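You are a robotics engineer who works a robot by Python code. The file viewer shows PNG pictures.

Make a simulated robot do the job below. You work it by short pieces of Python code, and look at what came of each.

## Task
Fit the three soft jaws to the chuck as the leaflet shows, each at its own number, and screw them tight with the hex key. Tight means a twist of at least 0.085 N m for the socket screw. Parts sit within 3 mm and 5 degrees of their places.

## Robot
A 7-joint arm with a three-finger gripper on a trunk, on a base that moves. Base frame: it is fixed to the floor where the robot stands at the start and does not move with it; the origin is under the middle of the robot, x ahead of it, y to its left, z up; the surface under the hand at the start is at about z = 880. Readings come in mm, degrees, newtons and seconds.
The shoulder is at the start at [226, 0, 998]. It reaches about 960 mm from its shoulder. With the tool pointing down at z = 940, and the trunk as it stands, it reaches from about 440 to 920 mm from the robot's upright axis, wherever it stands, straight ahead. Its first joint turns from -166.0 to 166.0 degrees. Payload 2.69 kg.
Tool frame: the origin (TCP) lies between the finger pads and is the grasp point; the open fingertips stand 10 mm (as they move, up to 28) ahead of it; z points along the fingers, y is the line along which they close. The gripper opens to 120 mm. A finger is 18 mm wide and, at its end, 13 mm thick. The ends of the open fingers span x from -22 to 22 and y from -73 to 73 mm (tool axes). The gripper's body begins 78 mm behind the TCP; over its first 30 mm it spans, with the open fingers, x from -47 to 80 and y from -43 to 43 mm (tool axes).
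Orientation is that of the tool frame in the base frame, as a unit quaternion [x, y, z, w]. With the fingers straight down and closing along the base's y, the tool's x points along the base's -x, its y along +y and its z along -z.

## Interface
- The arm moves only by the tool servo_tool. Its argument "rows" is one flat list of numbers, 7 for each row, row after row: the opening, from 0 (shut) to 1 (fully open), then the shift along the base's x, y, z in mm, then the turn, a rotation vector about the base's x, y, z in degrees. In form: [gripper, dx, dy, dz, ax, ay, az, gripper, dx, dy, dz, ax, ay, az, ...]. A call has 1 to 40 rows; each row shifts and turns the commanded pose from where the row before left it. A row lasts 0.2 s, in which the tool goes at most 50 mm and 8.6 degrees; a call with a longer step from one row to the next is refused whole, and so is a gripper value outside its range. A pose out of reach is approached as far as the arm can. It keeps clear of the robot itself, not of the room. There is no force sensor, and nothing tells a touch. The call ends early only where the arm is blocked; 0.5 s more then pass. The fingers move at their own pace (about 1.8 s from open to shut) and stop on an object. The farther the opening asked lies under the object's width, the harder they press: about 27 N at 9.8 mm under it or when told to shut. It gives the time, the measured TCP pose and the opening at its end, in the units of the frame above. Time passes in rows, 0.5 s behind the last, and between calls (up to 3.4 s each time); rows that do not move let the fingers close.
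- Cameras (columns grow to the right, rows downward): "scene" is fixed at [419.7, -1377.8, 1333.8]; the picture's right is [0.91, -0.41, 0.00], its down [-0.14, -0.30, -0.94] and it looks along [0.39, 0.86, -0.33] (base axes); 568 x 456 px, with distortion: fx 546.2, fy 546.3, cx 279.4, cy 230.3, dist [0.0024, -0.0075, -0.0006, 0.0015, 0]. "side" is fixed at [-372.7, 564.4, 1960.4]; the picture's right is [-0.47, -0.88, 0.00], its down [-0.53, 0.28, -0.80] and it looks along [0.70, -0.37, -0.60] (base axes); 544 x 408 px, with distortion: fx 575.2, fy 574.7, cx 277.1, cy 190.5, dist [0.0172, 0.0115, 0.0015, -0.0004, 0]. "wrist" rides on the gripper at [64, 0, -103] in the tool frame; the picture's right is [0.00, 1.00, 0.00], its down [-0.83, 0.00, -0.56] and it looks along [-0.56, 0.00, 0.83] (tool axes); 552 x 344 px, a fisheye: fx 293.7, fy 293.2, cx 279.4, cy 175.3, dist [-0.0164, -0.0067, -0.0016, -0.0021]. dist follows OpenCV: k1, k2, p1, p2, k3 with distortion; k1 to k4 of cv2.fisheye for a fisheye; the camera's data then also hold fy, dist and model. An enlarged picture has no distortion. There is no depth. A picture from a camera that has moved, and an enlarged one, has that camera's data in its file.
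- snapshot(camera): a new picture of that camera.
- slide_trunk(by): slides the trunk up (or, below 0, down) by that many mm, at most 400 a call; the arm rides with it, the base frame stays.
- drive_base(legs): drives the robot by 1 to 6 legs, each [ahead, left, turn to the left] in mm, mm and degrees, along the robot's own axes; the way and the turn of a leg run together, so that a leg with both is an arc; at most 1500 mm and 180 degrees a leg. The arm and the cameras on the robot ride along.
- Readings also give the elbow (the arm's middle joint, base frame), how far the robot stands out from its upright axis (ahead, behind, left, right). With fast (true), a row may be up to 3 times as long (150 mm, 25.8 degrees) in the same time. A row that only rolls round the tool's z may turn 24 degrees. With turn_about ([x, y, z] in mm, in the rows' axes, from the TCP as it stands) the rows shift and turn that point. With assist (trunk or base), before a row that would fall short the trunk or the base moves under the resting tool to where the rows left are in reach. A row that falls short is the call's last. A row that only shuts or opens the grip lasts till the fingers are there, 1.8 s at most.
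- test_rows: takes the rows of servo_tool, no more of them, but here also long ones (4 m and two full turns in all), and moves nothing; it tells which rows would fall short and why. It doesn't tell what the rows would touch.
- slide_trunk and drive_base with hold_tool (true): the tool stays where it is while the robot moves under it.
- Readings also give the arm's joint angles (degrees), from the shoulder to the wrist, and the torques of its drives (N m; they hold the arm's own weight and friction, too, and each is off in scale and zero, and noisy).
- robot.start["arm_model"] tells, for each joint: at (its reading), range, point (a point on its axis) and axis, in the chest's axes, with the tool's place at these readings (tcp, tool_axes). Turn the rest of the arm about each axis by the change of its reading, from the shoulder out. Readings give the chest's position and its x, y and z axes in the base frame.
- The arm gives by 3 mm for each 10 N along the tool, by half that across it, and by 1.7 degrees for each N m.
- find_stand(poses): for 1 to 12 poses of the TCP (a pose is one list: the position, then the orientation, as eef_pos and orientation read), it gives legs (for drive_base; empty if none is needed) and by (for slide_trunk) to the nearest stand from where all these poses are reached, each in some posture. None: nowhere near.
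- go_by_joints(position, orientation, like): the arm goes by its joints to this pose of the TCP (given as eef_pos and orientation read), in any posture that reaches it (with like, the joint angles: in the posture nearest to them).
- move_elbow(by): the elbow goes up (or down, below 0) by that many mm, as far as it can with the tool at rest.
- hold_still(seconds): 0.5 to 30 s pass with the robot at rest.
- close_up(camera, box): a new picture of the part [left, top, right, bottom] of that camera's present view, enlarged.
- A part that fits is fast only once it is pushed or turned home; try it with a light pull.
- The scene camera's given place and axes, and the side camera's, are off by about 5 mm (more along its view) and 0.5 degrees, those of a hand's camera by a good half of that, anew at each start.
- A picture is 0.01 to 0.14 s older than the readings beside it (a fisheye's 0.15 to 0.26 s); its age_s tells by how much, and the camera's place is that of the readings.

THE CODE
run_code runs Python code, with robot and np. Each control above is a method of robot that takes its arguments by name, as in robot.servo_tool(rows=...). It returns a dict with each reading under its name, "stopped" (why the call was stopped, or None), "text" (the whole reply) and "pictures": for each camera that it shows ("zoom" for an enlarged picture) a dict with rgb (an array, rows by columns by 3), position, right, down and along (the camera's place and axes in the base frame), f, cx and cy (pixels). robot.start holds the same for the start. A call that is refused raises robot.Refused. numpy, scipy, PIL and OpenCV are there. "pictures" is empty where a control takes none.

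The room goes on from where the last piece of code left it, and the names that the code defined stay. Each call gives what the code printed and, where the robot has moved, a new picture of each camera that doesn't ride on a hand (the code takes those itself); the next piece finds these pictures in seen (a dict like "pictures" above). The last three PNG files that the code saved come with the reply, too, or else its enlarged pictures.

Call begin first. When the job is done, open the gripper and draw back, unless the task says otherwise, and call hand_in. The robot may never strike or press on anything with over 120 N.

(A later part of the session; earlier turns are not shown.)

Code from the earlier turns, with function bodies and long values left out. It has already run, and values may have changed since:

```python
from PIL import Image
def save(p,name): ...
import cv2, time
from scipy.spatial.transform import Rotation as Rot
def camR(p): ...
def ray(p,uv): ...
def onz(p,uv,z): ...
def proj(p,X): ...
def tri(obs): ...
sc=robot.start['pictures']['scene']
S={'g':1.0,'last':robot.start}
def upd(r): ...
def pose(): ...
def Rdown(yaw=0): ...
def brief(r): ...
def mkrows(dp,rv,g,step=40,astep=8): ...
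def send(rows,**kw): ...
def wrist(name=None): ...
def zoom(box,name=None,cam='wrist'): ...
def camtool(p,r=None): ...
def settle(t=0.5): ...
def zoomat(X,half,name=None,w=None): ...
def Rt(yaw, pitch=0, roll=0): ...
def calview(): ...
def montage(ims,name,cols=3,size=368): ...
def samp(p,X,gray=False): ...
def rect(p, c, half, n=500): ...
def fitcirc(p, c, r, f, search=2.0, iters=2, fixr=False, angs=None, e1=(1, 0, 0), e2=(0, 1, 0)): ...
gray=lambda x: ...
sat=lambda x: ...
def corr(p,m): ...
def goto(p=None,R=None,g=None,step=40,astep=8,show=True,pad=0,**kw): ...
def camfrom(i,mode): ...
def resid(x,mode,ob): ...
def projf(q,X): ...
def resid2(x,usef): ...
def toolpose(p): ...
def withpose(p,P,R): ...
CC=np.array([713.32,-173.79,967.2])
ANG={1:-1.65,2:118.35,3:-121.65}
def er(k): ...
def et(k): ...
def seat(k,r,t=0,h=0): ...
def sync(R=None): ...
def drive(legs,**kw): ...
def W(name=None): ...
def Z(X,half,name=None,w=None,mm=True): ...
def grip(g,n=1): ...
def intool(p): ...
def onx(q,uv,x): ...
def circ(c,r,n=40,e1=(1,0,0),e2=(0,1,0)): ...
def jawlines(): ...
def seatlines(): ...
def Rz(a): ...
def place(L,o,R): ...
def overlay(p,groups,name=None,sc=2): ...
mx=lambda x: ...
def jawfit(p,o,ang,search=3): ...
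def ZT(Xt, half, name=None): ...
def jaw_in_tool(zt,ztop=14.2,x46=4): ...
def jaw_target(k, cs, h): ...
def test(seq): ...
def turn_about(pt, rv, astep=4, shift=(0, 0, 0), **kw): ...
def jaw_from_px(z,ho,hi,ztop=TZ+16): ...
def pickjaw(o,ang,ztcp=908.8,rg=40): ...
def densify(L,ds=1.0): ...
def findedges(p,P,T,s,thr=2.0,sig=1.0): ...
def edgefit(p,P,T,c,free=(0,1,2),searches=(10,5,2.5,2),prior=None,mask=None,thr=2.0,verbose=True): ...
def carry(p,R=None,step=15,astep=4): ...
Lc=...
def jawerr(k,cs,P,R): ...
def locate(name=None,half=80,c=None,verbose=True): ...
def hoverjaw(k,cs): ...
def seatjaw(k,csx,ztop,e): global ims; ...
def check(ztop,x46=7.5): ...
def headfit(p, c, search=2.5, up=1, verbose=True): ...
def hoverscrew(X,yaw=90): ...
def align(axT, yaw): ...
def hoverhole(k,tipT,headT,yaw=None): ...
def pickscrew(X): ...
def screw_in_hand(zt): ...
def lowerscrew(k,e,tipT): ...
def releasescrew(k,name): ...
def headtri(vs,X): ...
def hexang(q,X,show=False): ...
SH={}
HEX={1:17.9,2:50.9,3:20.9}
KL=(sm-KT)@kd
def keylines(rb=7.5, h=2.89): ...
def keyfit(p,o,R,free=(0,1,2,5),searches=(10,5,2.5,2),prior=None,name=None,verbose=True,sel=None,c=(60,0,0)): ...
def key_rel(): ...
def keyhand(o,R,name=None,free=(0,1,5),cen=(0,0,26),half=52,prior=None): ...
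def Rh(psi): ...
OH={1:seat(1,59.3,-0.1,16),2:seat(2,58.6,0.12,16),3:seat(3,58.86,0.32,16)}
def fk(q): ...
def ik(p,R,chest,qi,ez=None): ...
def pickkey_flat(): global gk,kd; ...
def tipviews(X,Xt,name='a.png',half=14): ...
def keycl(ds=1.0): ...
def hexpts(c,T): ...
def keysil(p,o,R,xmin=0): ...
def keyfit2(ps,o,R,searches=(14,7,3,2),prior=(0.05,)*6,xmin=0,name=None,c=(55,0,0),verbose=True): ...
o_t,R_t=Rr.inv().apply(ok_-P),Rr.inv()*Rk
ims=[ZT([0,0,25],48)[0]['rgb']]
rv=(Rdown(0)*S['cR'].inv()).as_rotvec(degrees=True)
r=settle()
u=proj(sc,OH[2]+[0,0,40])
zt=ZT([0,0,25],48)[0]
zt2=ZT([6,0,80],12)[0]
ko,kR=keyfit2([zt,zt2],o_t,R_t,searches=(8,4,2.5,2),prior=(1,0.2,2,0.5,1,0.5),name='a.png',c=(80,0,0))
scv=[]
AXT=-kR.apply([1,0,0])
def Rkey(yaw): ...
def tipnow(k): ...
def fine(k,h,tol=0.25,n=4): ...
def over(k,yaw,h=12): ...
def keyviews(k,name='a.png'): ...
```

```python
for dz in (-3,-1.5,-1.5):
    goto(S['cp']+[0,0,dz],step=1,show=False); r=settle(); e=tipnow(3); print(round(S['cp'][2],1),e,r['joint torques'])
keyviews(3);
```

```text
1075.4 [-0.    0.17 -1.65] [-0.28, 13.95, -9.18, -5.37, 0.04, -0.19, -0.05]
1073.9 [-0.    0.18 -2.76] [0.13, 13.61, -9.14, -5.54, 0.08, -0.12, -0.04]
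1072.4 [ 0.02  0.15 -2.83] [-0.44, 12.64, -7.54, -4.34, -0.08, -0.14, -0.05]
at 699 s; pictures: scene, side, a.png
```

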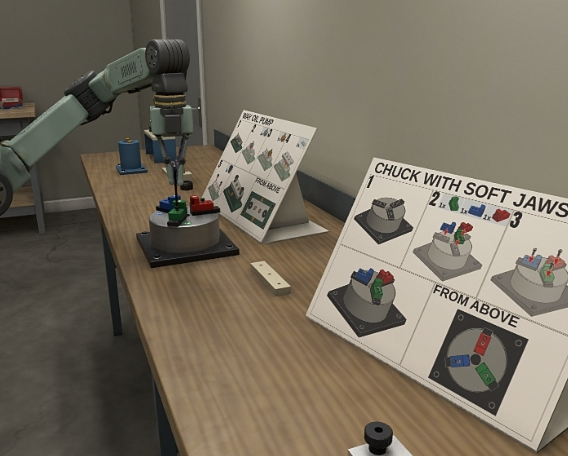

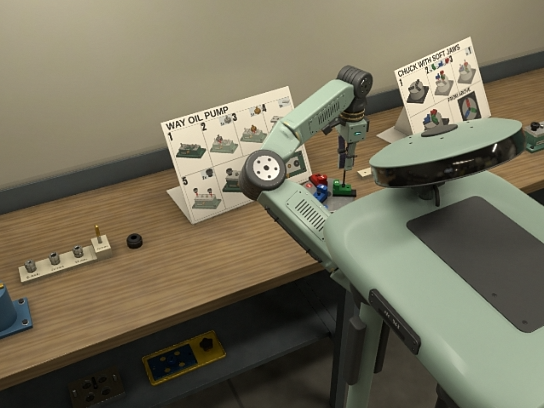

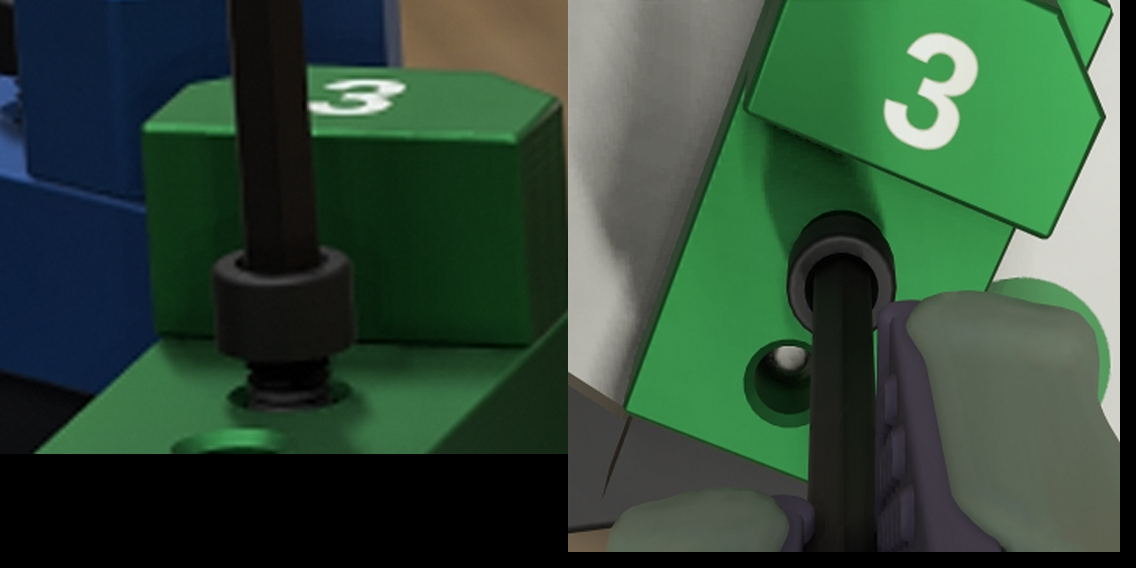

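```python
def tau7(n=4):
    return float(np.mean([settle()['joint torques'][6] for _ in range(n)]))
def twist(deg,astep=6,pitch=1.0,shift=(0,0)):
    # clockwise seen from above for deg>0
    tip=S['cp']+S['cR'].apply(ko)
    r=turn_about(tip,[0,0,-deg],astep=astep,shift=(shift[0],shift[1],-deg/360*pitch)); S['yaw']-=deg; return r
goto(S['cp']+[0,0,0.5],show=False); print('tau0',tau7())
for i in range(5):
    r=twist(60); t1=r['joint torques'][6]; t=tau7(2); e=tipnow(3)
    print(round(S['yaw'],1),'tip',e,'tau7',t1,round(t,3),S['last']['joint torques'][1:4],'q7',r['joint angles'][6],'gap',r['finger_gap'])
    if np.linalg.norm(e[:2])>1.2: break
keyviews(3);
```

```text
tau0 -0.03
200.9 tip [ 0.28 -0.09 -3.12] tau7 -0.01 -0.045 [13.97, -8.08, -4.1] q7 -98.5 gap 5.2
140.9 tip [ 0.16 -0.18 -2.92] tau7 -0.06 -0.025 [13.75, -8.06, -3.93] q7 -37.8 gap 5.2
80.9 tip [-0.19  0.17 -3.51] tau7 -0.02 -0.025 [13.89, -8.0, -4.06] q7 23.2 gap 5.2
20.9 tip [ 0.1   0.3  -3.53] tau7 -0.06 0.0 [13.93, -7.52, -3.56] q7 83.7 gap 5.2
-39.1 tip [ 0.09  0.28 -3.54] tau7 -0.02 -0.045 [14.41, -8.08, -4.01] q7 143.8 gap 5.2
at 718 s; pictures: scene, side, a.png
```

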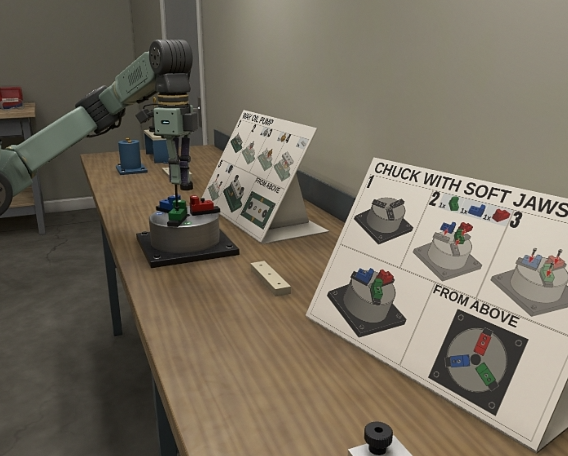

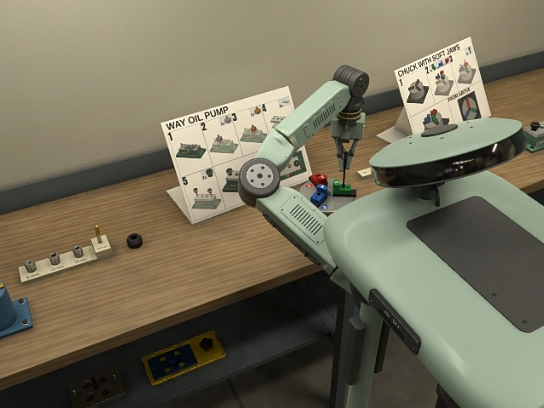

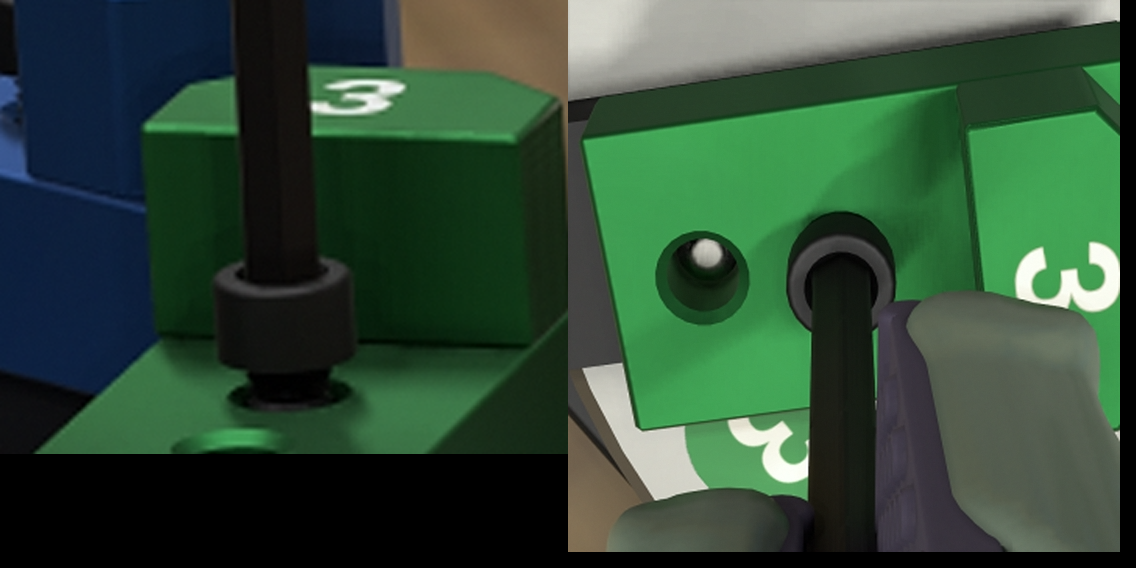

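```python
def liftout(back=4):
    twist(-back,astep=4); goto(S['cp']+[0,0,8],step=2,show=False)
def socketview(k,name=None):
    # put the camera above the screw, key tip clear above the noses
    p0=S['cp'].copy(); goto(p0+[0,0,1008+83.4-p0[2]],step=6,show=False)
    goto(S['cp']+Rdown(S['yaw']).apply([-42,0,0]),step=15,show=False); settle()
    P,Rr,zc=locate(verbose=False); zt,zw,zr=ZT(Rr.inv().apply(SH[k]-P),10); q=withpose(zr,P,Rr)
    c,r_,qq=fitcirc(q,SH[k],3.27,gray,0.8,2); a=hexang(q,np.r_[c[:2],SH[k][2]]); print('socket',c-SH[k],round(r_,2),round(qq,2),'hex',np.round(a,1))
    if name: Image.fromarray(rect(q,SH[k],6,400)).save(name)
    goto(S['cp']+Rdown(S['yaw']).apply([42,0,0]),step=15,show=False)
    return a[0]
yend=S['yaw']; SH[3][2]-=0.82; liftout(); a=socketview(3,'a.png'); print('lag',(a-yend+30)%60-30)
```

```text
socket [ 0.05 -0.    0.  ] 3.27 1.0 hex [32.3  1.3]
lag 11.397104784750525
at 723 s; pictures: scene, side, a.png
```

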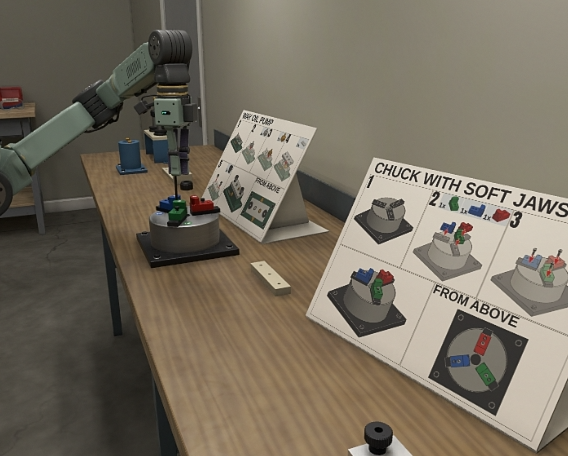

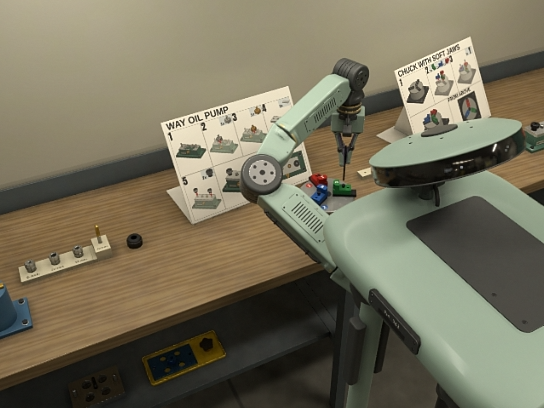

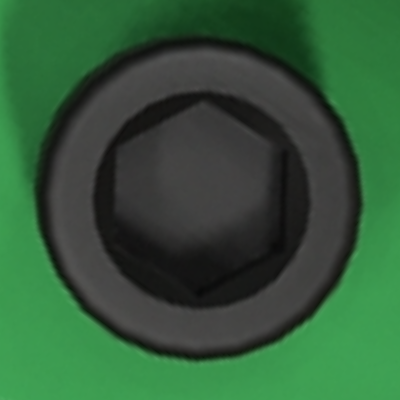

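```python
LAG=7.5; HEX[3]=28.5; JTOP=983.2
def remaining(k): return SH[k][2]-(JTOP+6.0)
def swing(yaw):
    # free swing about the key's axis to a given yaw
    tip=S['cp']+S['cR'].apply(ko); turn_about(tip,[0,0,yaw-S['yaw']],astep=8); S['yaw']=yaw
def insert(k):
    c=S['last']['joint angles'][6]+S['yaw']; ymax=c+160
    y0=HEX[k]+60*np.floor((ymax-HEX[k])/60)
    swing(y0); settle(); e=tipnow(k)
    goto(S['cp']-e+[0,0,3],step=3,show=False); e=fine(k,1.5)
    goto(S['cp']+[0,0,-e[2]-2.8-0.9],step=1,show=False); settle(); e=tipnow(k); print('  in',e,'yaw',round(y0,1))
    S['slack']=LAG
    return e[2]<-2.3 and np.linalg.norm(e[:2])<0.8
def drive_screw(k,deg,astep=6):
    # turn the screw by deg (after taking up the play)
    r=twist(deg+S['slack'],astep=astep); S['slack']=0; SH[k][2]-=deg/360; HEX[k]=(HEX[k]-deg)%60; return r
def stroke(k,stop=0.4):
    while True:
        room=160-S['last']['joint angles'][6]-S['slack']; left=(remaining(k)-stop)*360
        d=min(105,room,left)
        if d<3: return left<3
        drive_screw(k,d); t=tau7(2); e=tipnow(k)
        print('   yaw',round(S['yaw']),'left',round(remaining(k),2),'tip',e,'tau7',round(t,3),'gap',S['last']['finger_gap'])
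        if np.linalg.norm(e[:2])>1.0 or abs(e[2]+2.8)>0.6 or abs(t+0.035)>0.09: raise RuntimeError('unexpected')
def run_down(k,n=6,stop=0.4):
    for i in range(n):
        if not insert(k): raise RuntimeError('not seated')
        if stroke(k,stop): return True
        liftout(LAG)
    return False
print(run_down(3,2)); keyviews(3);
```

```text
tip [-0.2  -0.52  3.18]
  tip [0.2  0.47 2.13]
  tip [-0.23 -0.5   1.03]
  tip [0.18 0.55 2.07]
  in [-0.16 -0.29 -2.98] yaw 208.5
   yaw 96 left 2.74 tip [-0.29 -0.34 -3.01] tau7 -0.055 gap 5.2
   yaw -9 left 2.45 tip [-0.4   0.11 -3.01] tau7 -0.025 gap 5.2
   yaw -55 left 2.32 tip [-0.18  0.21 -2.82] tau7 -0.02 gap 5.2
  tip [-0.27 -0.09  3.11]
  tip [-0.31 -0.22  1.44]
  tip [0.18 0.65 1.38]
  tip [-0.02  0.14  1.77]
  in [-0.05  0.28 -2.82] yaw 252.1
   yaw 140 left 2.03 tip [ 0.23 -0.22 -2.51] tau7 -0.065 gap 5.2
   yaw 35 left 1.74 tip [-0.23 -0.43 -3.26] tau7 -0.06 gap 5.2
   yaw -56 left 1.48 tip [ 0.18 -0.04 -2.67] tau7 -0.055 gap 5.2
False
at 785 s; pictures: scene, side, a.png
```

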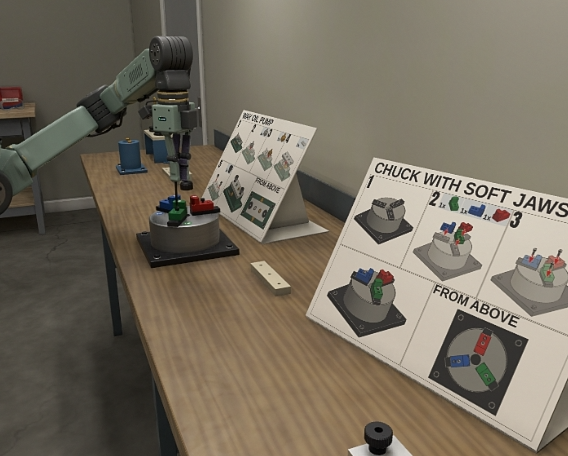

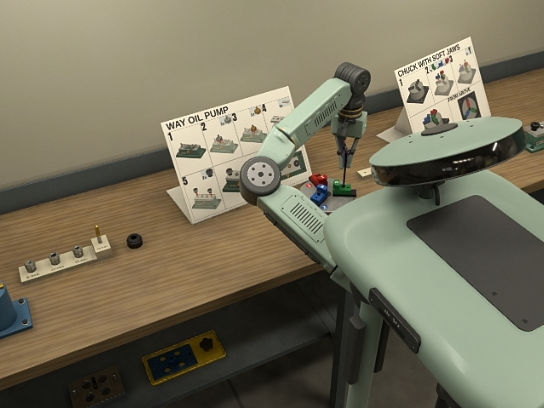

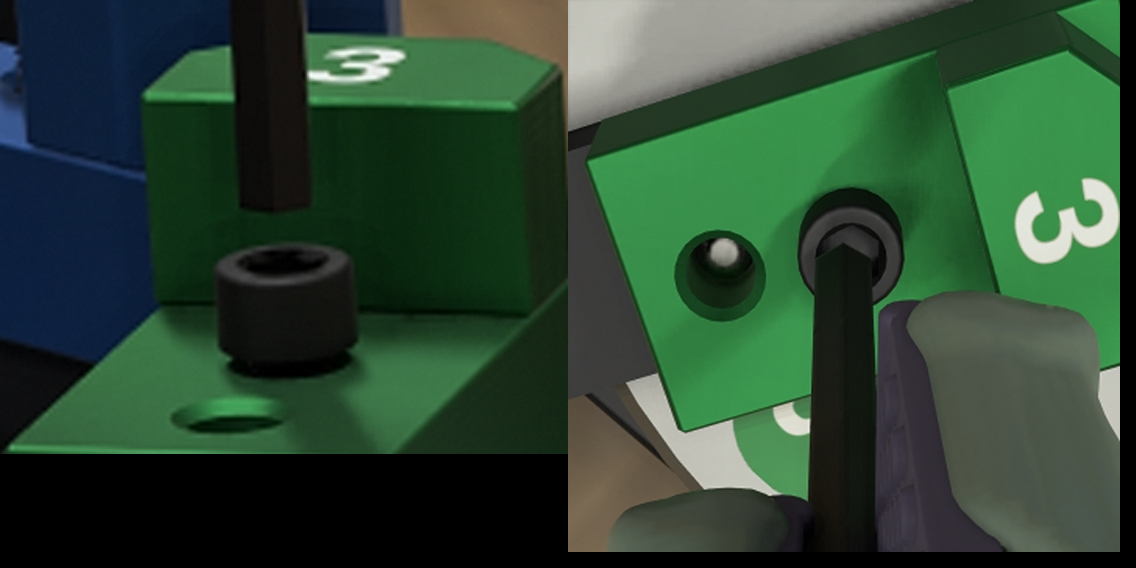

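```python
def fine(k,h,tol=0.35,n=5):
    for i in range(n):
        settle(); e=tipnow(k); d=np.array([0,0,h])-e
        if np.linalg.norm(d[:2])<tol and abs(d[2])<0.8: break
        if i<n-1: goto(S['cp']+d*0.55,step=1.5,show=False)
    print('  above',e); return e
print(run_down(3,3)); print(S['yaw'],S['last']['joint angles'][6],remaining(3)); keyviews(3);
```

```text
above [-0.   -0.27  1.64]
  in [-0.22 -0.06 -3.02] yaw 251.9
   yaw 139 left 1.19 tip [ 0.07 -0.02 -2.63] tau7 -0.055 gap 5.2
   yaw 34 left 0.9 tip [-0.25  0.05 -3.36] tau7 -0.02 gap 5.2
   yaw -55 left 0.65 tip [-0.47  0.83 -2.85] tau7 -0.035 gap 5.2
  above [-0.08 -0.23  1.32]
  in [-0.32 -0.29  0.47] yaw 252.1
Traceback (most recent call last):
  File "code103", line 8, in <module>
    print(run_down(3,3)); print(S['yaw'],S['last']['joint angles'][6],remaining(3)); keyviews(3);
          ~~~~~~~~^^^^^
  File "code102", line 28, in run_down
    if not insert(k): raise RuntimeError('not seated')
                      ^^^^^^^^^^^^^^^^^^^^^^^^^^^^^^^^
RuntimeError: not seated
at 829 s; pictures: scene, side, 1347_zoom.png, 1351_zoom.png, 1355_zoom.png
```

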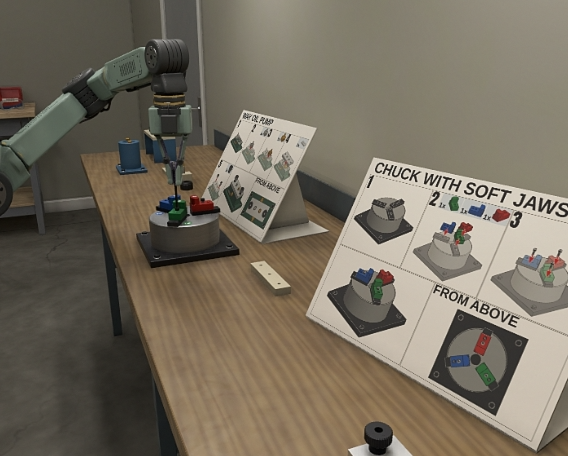

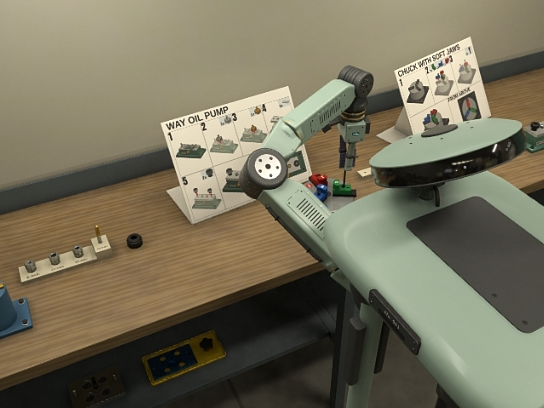

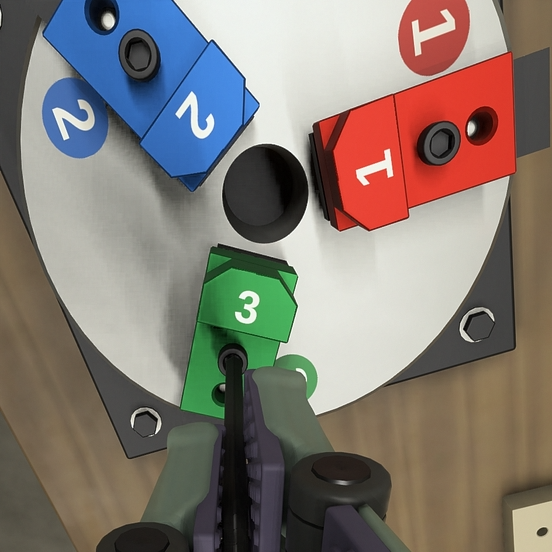

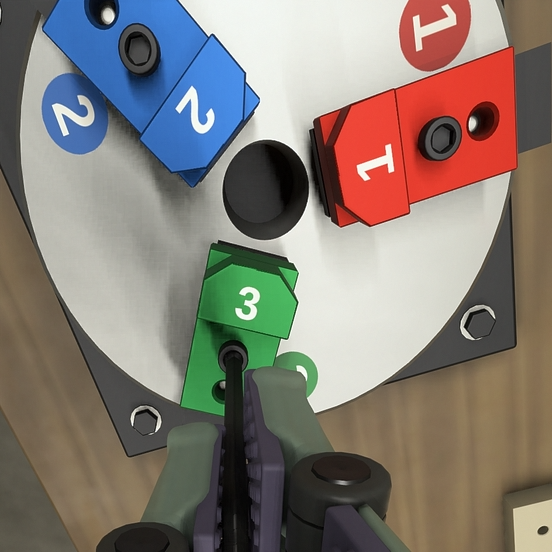

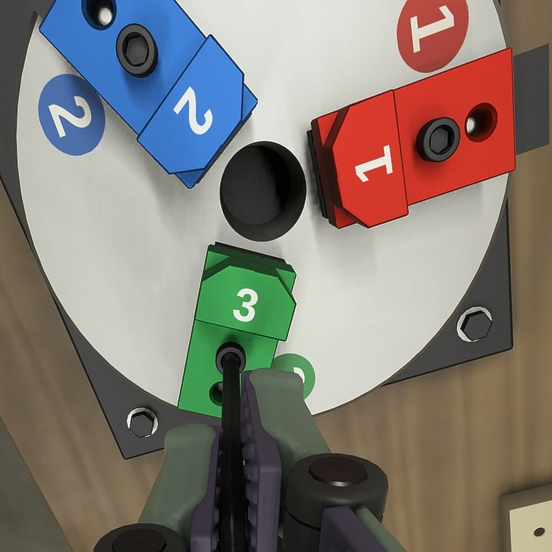

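```python
goto(S['cp']+[0,0,9],step=2,show=False)
def keycheck(name=None):
    global ko,kR
    zt=ZT([0,0,25],48)[0]; zt2=ZT([6,0,80],12)[0]
    o2,R2=keyfit2([zt,zt2],ko,kR,searches=(8,4,2.5,2),prior=(1,0.2,2,0.5,1,0.5),name=name,c=(80,0,0)); print('  key',o2,o2+R2.apply([KL,0,0]),'was',ko); return o2,R2
goto(S['cp']+[-25,30,14],step=8,show=False); settle(); o2,R2=keycheck('b.png')
goto(S['cp']+[25,-30,0],step=8,show=False)
a=socketview(3,'a.png'); print(HEX[3],a)
```

```text
keyfit [ 1.58  0.06 -1.32  0.06 -1.35  0.32] 258 of 354
  key [ 5.96  0.17 82.01] [ 8.69 -0.35 -9.67] was [ 6.26  0.19 83.37]
socket [ 0.09 -0.61  0.  ] 3.26 1.0 hex [9.3 3.1]
12.099999999999994 9.289848363280518
at 837 s; pictures: scene, side, b.png, a.png
```

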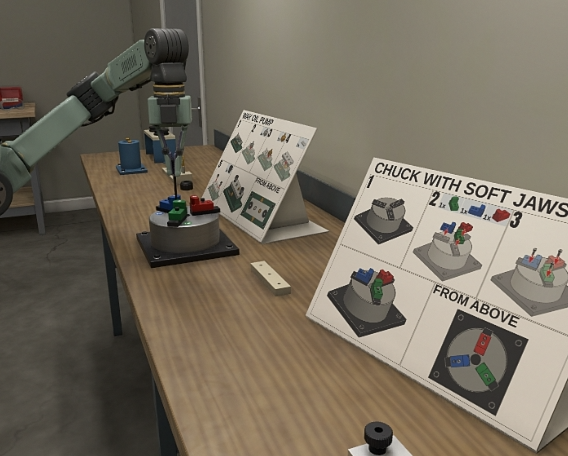

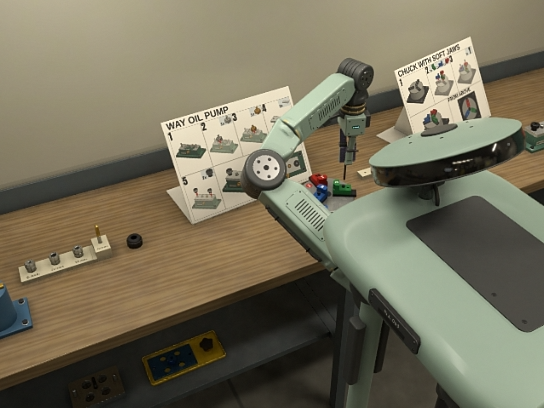

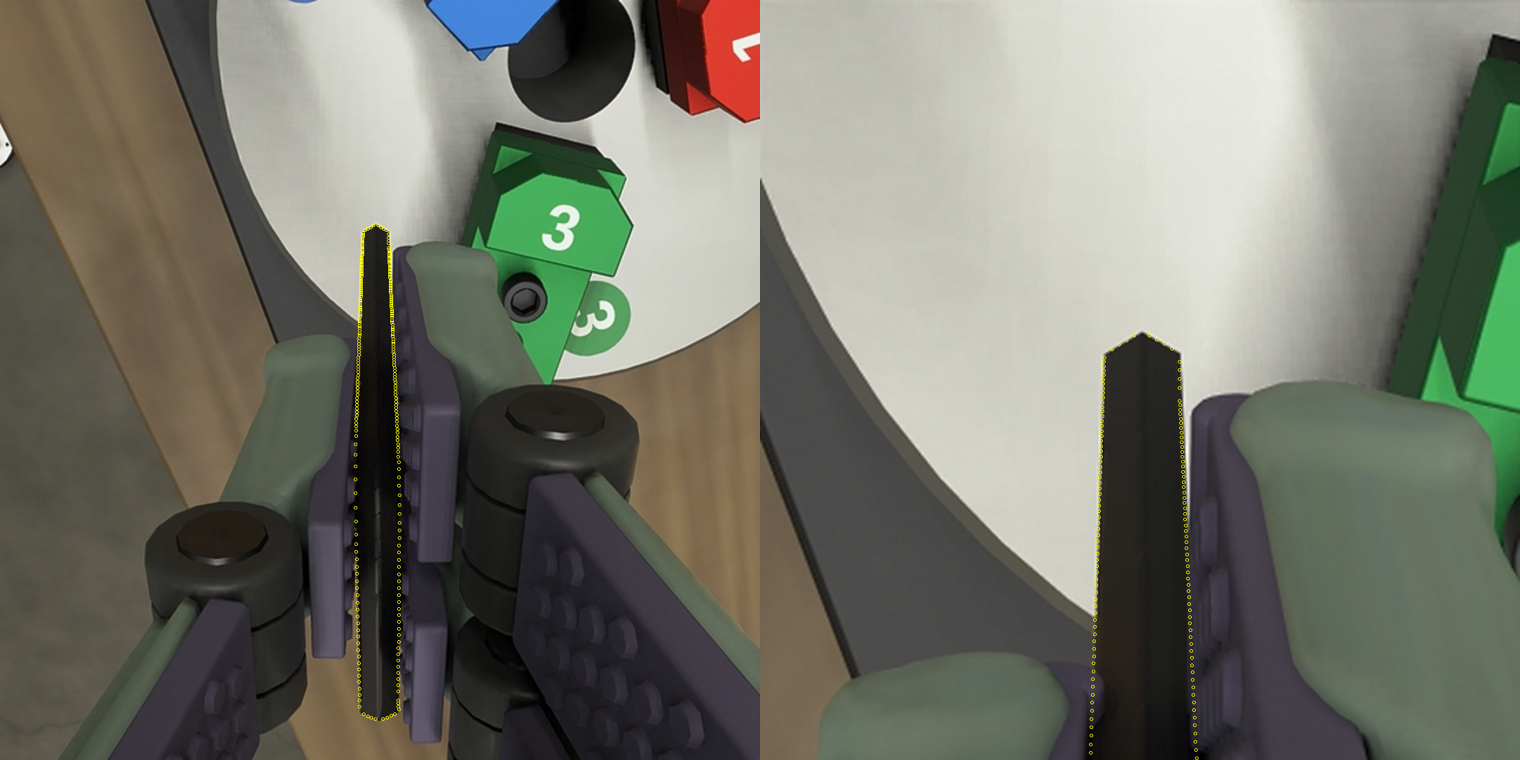

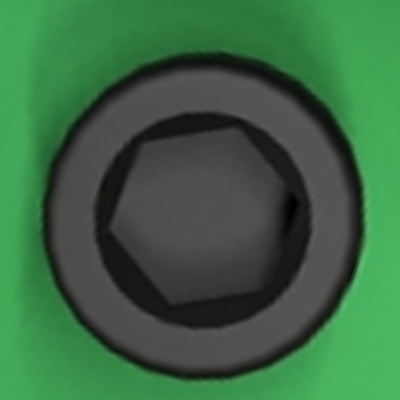

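```python
zs=zoom([140,175,235,250],cam='scene')
d0=CC-zs['position']; d0/=np.linalg.norm(d0)
# start from the offset seen before
k_=np.linalg.norm(CC-zs['position'])/scv[0][0]['f']
sh=(np.array(zs['right'])*18+np.array(zs['down'])*42.5)*k_
def scn(z,sh):
    q=dict(z); q['position']=np.array(z['position'])-sh; return q
Pm,Tm=densify(Lc+sum([place([np.array([[34,13.8,31.7],[24,13.8,31.7],[17.3,6.7,31.7],[17.3,-6.7,31.7],[24,-13.8,31.7],[34,-13.8,31.7],[34,13.8,31.7]]),np.array([[34,13.8,16],[67.7,13.8,16],[67.7,-13.8,16],[34,-13.8,16]])],CC,Rz(ANG[j])) for j in (1,2,3)],[]),1.0)
x,inl=edgefit(scn(zs,sh),Pm,Tm,CC,free=(0,1,2),searches=(5,3,2,1.5),prior=[0.1,0.3,0.1]); SCSH=sh+x[:3]; print(SCSH)
overlay(scn(zs,SCSH),[([a[None] for a in inl-x[:3]],'yellow')],'b.png')
def totool(q,P,R):
    q=dict(q); q['position']=R.inv().apply(q['position']-P); q['right'],q['down'],q['along']=R.inv().apply(camR(q)); return q
def keycheck(name=None):
    # hand over the bare sector, tool x across the scene camera's view
    global ko,kR,AXT
    goto(S['cp']*[1,1,0]+[0,0,1093],step=8,show=False); goto([655,-175,1093],step=15,show=False); swing(170); settle()
    P,Rr,zc=locate(verbose=False); zt=ZT([0,0,25],48)[0]; zt2=ZT([6,0,80],12)[0]
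    u=proj(scn(sc,SCSH),P+Rr.apply([0,0,40])); z_=totool(scn(zoom([u[0]-27,u[1]-22,u[0]+27,u[1]+22],cam='scene'),SCSH),P,Rr)
    o2,R2=keyfit2([zt,zt2,z_],ko,kR,searches=(10,5,2.5,2),prior=(0.3,0.2,0.3,0.3,0.3,0.5),name=name,c=(60,0,0))
    print('  key',o2,o2+R2.apply([KL,0,0]),'was',ko); ko,kR=o2,R2; AXT=-kR.apply([1,0,0])
keycheck('a.png')
```

```text
edgefit [-1.86 -7.4   2.98  0.    0.    0.  ] inliers 778 of 998 rms 0.36
[  0.92 -12.66  -7.49]
  keyfit [-1.26 -0.02  0.74 -0.11  0.02 -0.17] 378 of 509
  key [ 5.03  0.29 84.11] [ 5.56 -0.51 -7.61] was [ 6.26  0.19 83.37]
at 842 s; pictures: scene, side, b.png
```

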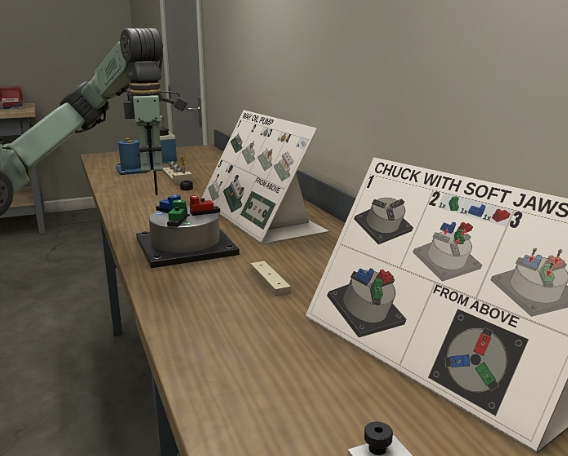

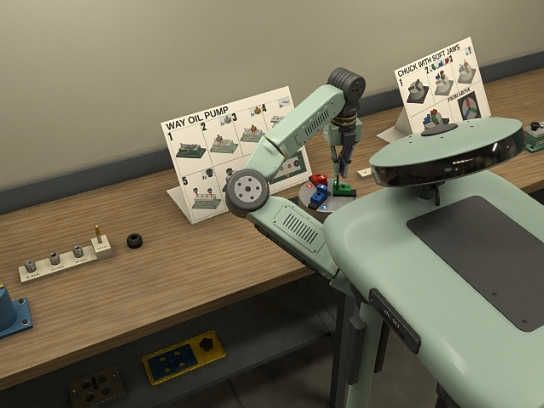

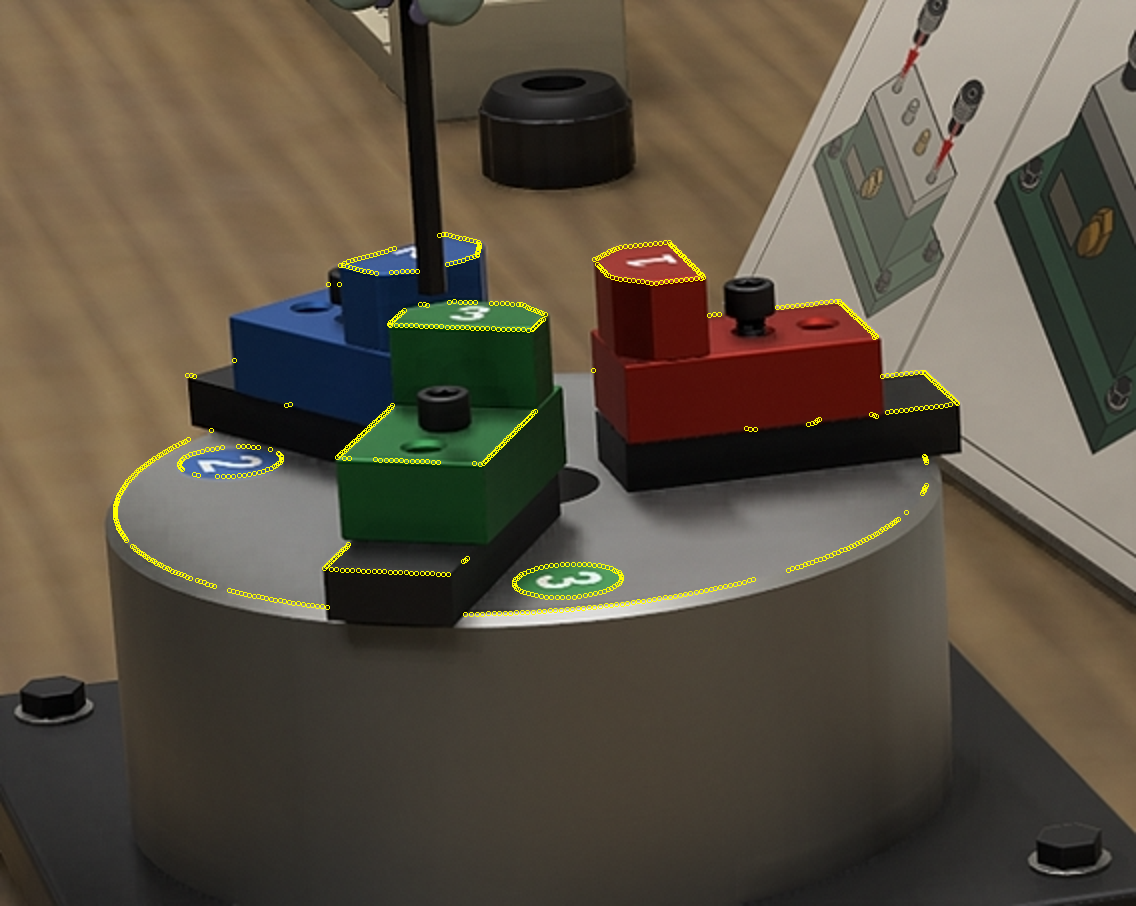

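View /workdir/runs/start0/a.png

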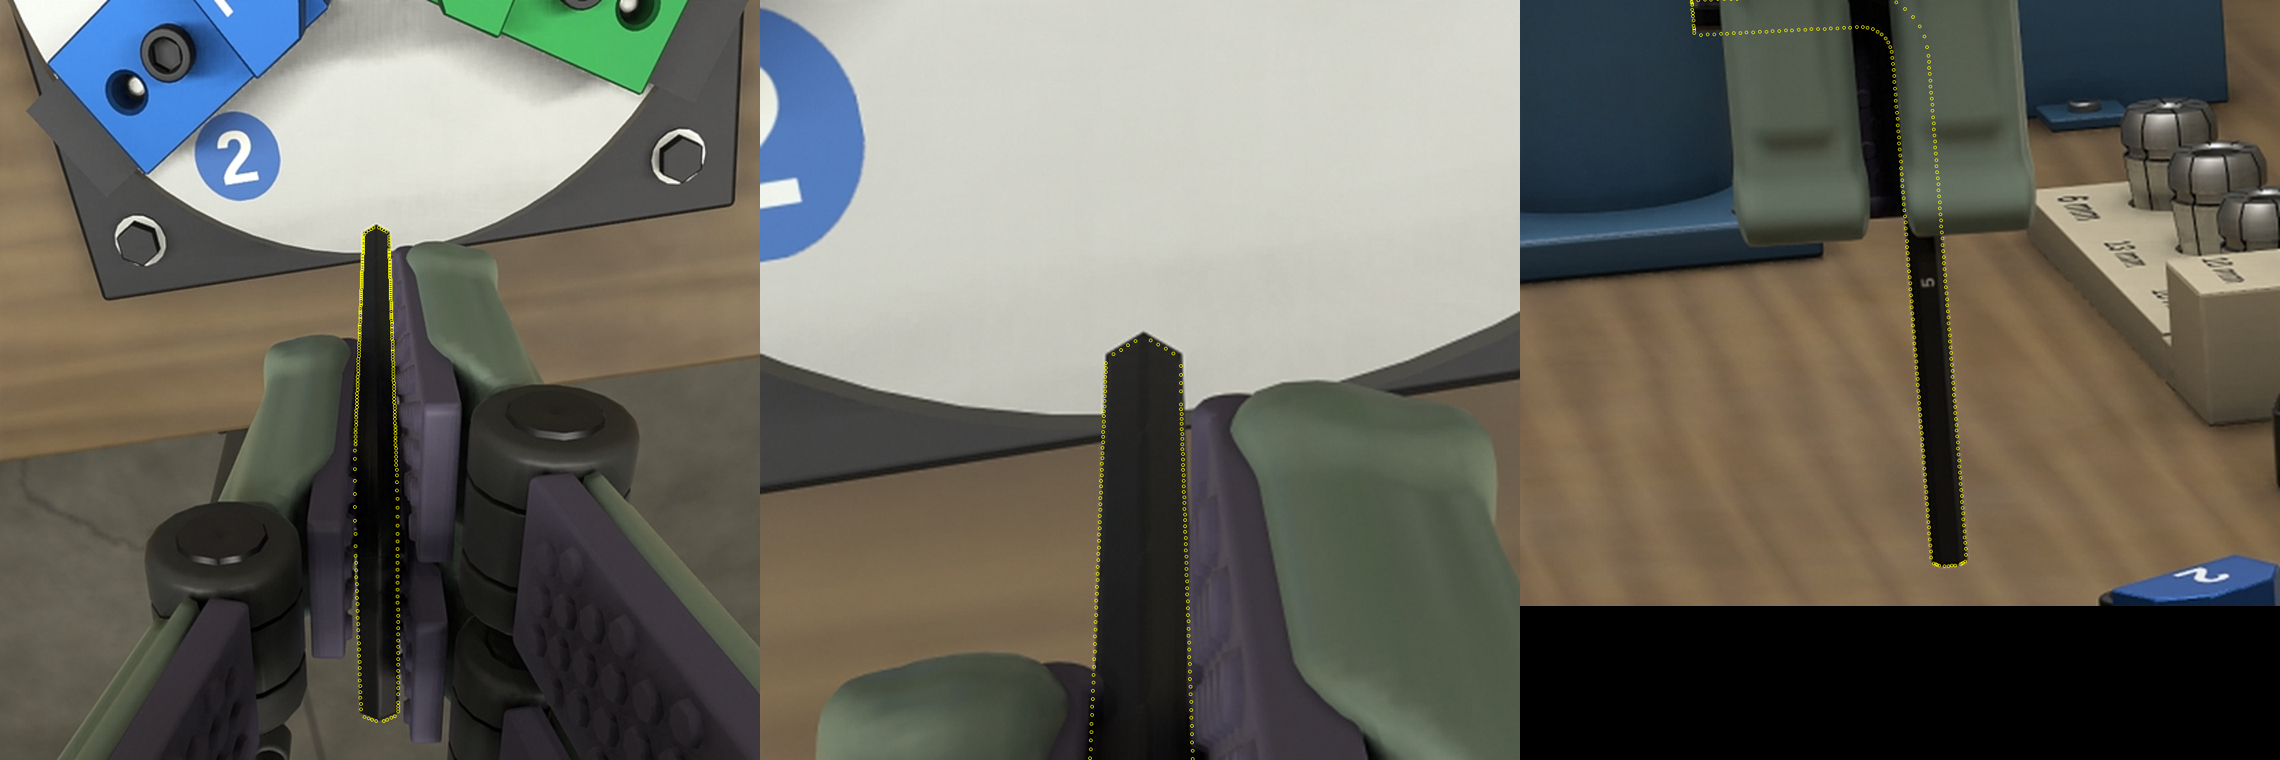

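```python
BOT=-3.55
def tipcheck():
    # tip only, height in the hand taken as known; key pivots about the grip centre
    global ko,kR,AXT
    zt2=ZT([6,0,80],12)[0]
    P,T=keysil(zt2,ko,kR); m=P[:,0]<14; P=kR.apply(P[m])+ko; T=kR.apply(T[m])
    x,inl=edgefit(zt2,P,T,ko,free=(0,1),searches=(16,6,3,2),thr=1.0,verbose=False)
    if len(inl)>=0.6*len(P) and np.linalg.norm(x[:2])<2:
        piv=ko+kR.apply([KL-10,0,0]); a=ko-piv; b=a+x[:3]; dR=Rot.from_rotvec(np.cross(a,b)/np.linalg.norm(a)**2)
        ko=ko+x[:3]; kR=dR*kR; AXT=-kR.apply([1,0,0])
    print('  tipcheck',x[:2],len(inl),len(P),ko)
def insert(k):
    c=S['last']['joint angles'][6]+S['yaw']; ymax=c+160
    y0=HEX[k]+60*np.floor((ymax-HEX[k])/60)
    for attempt in range(3):
        tip=S['cp']+S['cR'].apply(ko); goto(S['cp']+[0,0,max(0,1004-tip[2])],step=5,show=False)
        swing(y0); R=Rkey(y0); side=SH[k]+et(k)*11+Rdown(y0).apply([8,0,0]); side[2]=1005
        goto(side-R.apply(ko),R,step=10,show=False); settle(); tipcheck()
        R=Rkey(y0); goto([SH[k][0],SH[k][1],1004]-R.apply(ko),R,step=8,show=False); settle(); e=tipnow(k)
        goto(S['cp']-e+[0,0,3],step=3,show=False); e=fine(k,1.2,tol=0.3)
        goto(S['cp']+[0,0,-e[2]-1.8],step=1,show=False); settle(); e=tipnow(k)
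        if e[2]<-1.0:
            goto(S['cp']+[0,0,BOT-e[2]-0.9],step=1,show=False); settle(); e=tipnow(k)
        print('  in',e,'yaw',round(y0,1)); S['slack']=LAG
        if e[2]<BOT+0.6 and np.linalg.norm(e[:2])<0.8: return True
    return False
def stroke(k,stop=0.4):
    while True:
        room=160-S['last']['joint angles'][6]-S['slack']; left=(remaining(k)-stop)*360
        d=min(105,room,left)
        if d<3: return left<3
        drive_screw(k,d); t=tau7(2); e=tipnow(k)
        print('   yaw',round(S['yaw']),'left',round(remaining(k),2),'tip',e,'tau7',round(t,3),'gap',S['last']['finger_gap'])
        if np.linalg.norm(e[:2])>1.3 or abs(e[2]-BOT)>0.8 or abs(t+0.035)>0.09: raise RuntimeError('unexpected')
HEX[3]=10.0
print(run_down(3,1,stop=0.35)); print(S['yaw'],S['last']['joint angles'][6],remaining(3)); keyviews(3,'c.png');
```

```text
tipcheck [ 0.31 -0.13] 22 40 [ 5.03  0.29 84.11]
  above [-0.72 -0.54  1.23]
  in [-0.17 -0.09 -3.73] yaw 250.0
   yaw 138 left 0.36 tip [-0.61  0.3  -3.37] tau7 -0.045 gap 5.2
   yaw 134 left 0.35 tip [-0.76  0.17 -3.43] tau7 -0.025 gap 5.2
True
133.80549208434877 -31.5 0.35000000000002274
at 863 s; pictures: scene, side, c.png
```

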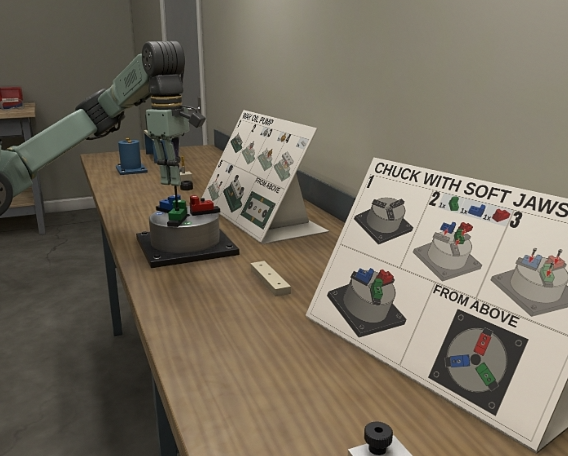

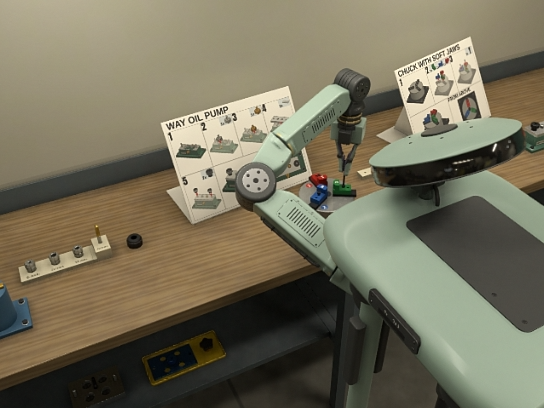

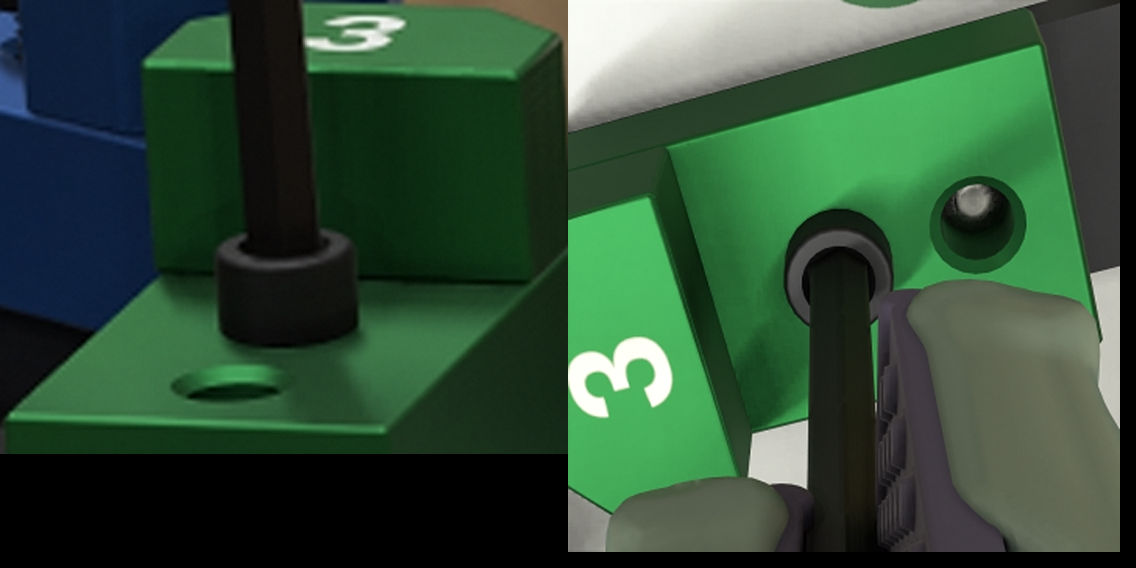

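```python
T0=-0.037
def creep(k,step=6,limit=0.06,n=30):
    for i in range(n):
        if S['last']['joint angles'][6]>162: print('out of wrist travel'); return False
        drive_screw(k,step,astep=3); t=tau7(4)-T0
        print('   yaw',round(S['yaw'],1),'left',round(remaining(k),3),'twist',round(t,3),'gap',S['last']['finger_gap'],'q7',S['last']['joint angles'][6])
        if abs(t)>limit: return True
    return False
creep(3); print(tipnow(3)); keyviews(3,'c.png');
```

```text
yaw 127.8 left 0.333 twist 0.022 gap 5.2 q7 -24.3
   yaw 121.8 left 0.317 twist -0.001 gap 5.2 q7 -18.6
   yaw 115.8 left 0.3 twist -0.011 gap 5.2 q7 -12.9
   yaw 109.8 left 0.283 twist 0.024 gap 5.2 q7 -5.8
   yaw 103.8 left 0.267 twist 0.002 gap 5.2 q7 -0.2
   yaw 97.8 left 0.25 twist -0.013 gap 5.2 q7 5.6
   yaw 91.8 left 0.233 twist 0.009 gap 5.2 q7 11.8
   yaw 85.8 left 0.217 twist 0.01 gap 5.2 q7 17.4
   yaw 79.8 left 0.2 twist 0.01 gap 5.2 q7 24.7
   yaw 73.8 left 0.183 twist 0.012 gap 5.2 q7 30.4
   yaw 67.8 left 0.167 twist 0.019 gap 5.2 q7 35.9
   yaw 61.8 left 0.15 twist -0.005 gap 5.2 q7 42.3
   yaw 55.8 left 0.133 twist 0.024 gap 5.2 q7 48.2
   yaw 49.8 left 0.117 twist -0.016 gap 5.2 q7 54.1
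   yaw 43.8 left 0.1 twist 0.014 gap 5.2 q7 59.9
   yaw 37.8 left 0.083 twist -0.013 gap 5.2 q7 67.3
   yaw 31.8 left 0.067 twist -0.001 gap 5.2 q7 72.9
   yaw 25.8 left 0.05 twist 0.009 gap 5.2 q7 78.5
   yaw 19.8 left 0.033 twist 0.002 gap 5.2 q7 85.0
   yaw 13.8 left 0.017 twist 0.007 gap 5.2 q7 90.4
   yaw 7.8 left 0.0 twist -0.008 gap 5.2 q7 97.3
   yaw 1.8 left -0.017 twist -0.001 gap 5.2 q7 102.8
   yaw -4.2 left -0.033 twist -0.008 gap 5.2 q7 108.3
   yaw -10.2 left -0.05 twist 0.009 gap 5.2 q7 114.7
   yaw -16.2 left -0.067 twist 0.004 gap 5.2 q7 120.3
   yaw -22.2 left -0.083 twist -0.018 gap 5.2 q7 126.6
   yaw -28.2 left -0.1 twist 0.012 gap 5.2 q7 132.1
   yaw -34.2 left -0.117 twist 0.022 gap 5.2 q7 138.1
   yaw -40.2 left -0.133 twist 0.052 gap 5.2 q7 143.6
   yaw -46.2 left -0.15 twist 0.057 gap 5.2 q7 149.0
[ 0.24  0.02 -3.31]
at 946 s; pictures: scene, side, c.png
```

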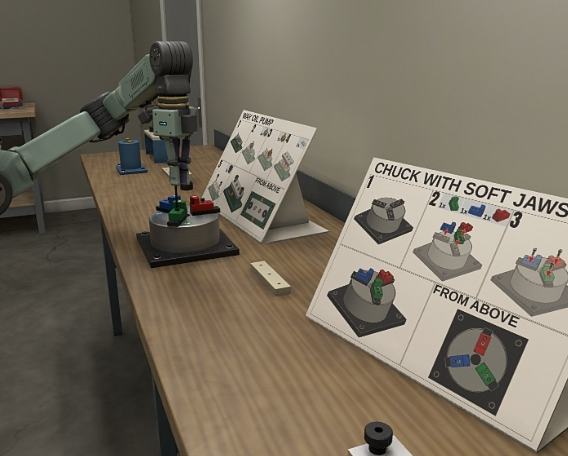

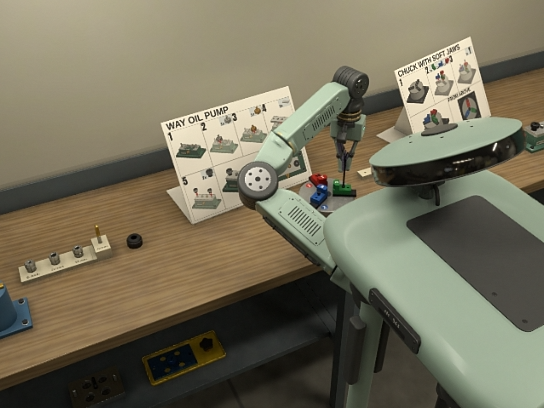

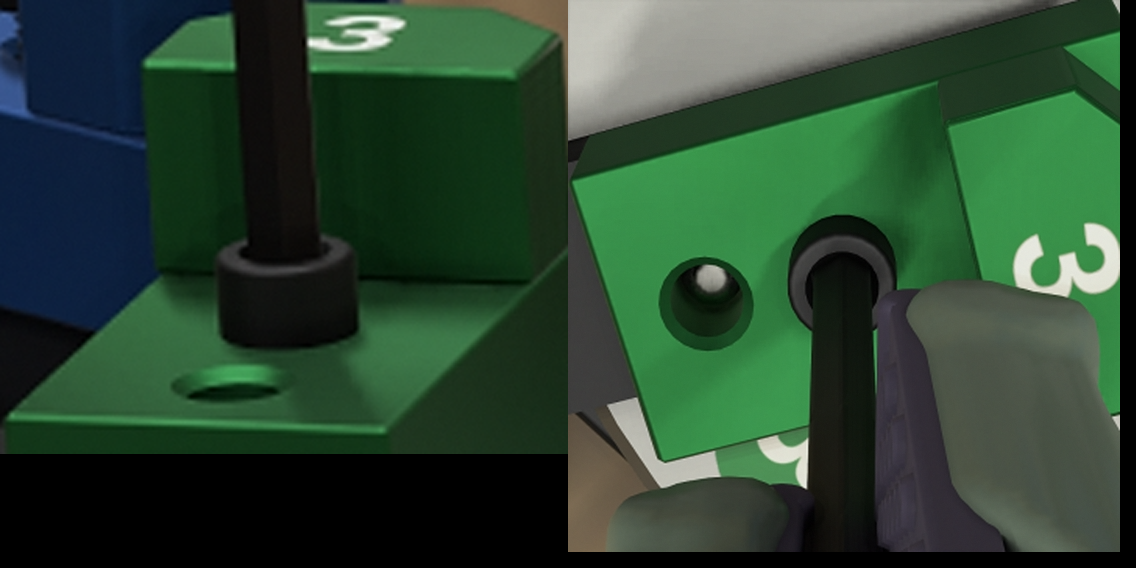

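```python
def tipcheck():
    global ko,kR,AXT
    zt2=ZT([6,0,80],12)[0]
    P,T=keysil(zt2,ko,kR); m=P[:,0]<14; P=kR.apply(P[m])+ko; T=kR.apply(T[m])
    x,inl=edgefit(zt2,P,T,ko,free=(0,1),searches=(16,6,4,4),thr=1.0,verbose=False)
    if len(inl)>=0.3*len(P) and np.linalg.norm(x[:2])<2:
        piv=ko+kR.apply([KL-10,0,0]); a=ko-piv; b=a+x[:3]; dR=Rot.from_rotvec(np.cross(a,b)/np.linalg.norm(a)**2)
        ko=ko+x[:3]; kR=dR*kR; AXT=-kR.apply([1,0,0])
    print('  tipcheck',x[:2],len(inl),len(P),ko)
liftout(LAG+1); a=socketview(3,'a.png'); print('expected',HEX[3],'seen',a)
print('free torque',tau7(10))
```

```text
socket [ 0.06 -0.01  0.  ] 3.27 1.0 hex [25.6  0.9]
expected 21.305492084348764 seen 25.600350240058493
free torque -0.032
at 957 s; pictures: scene, side, a.png
```

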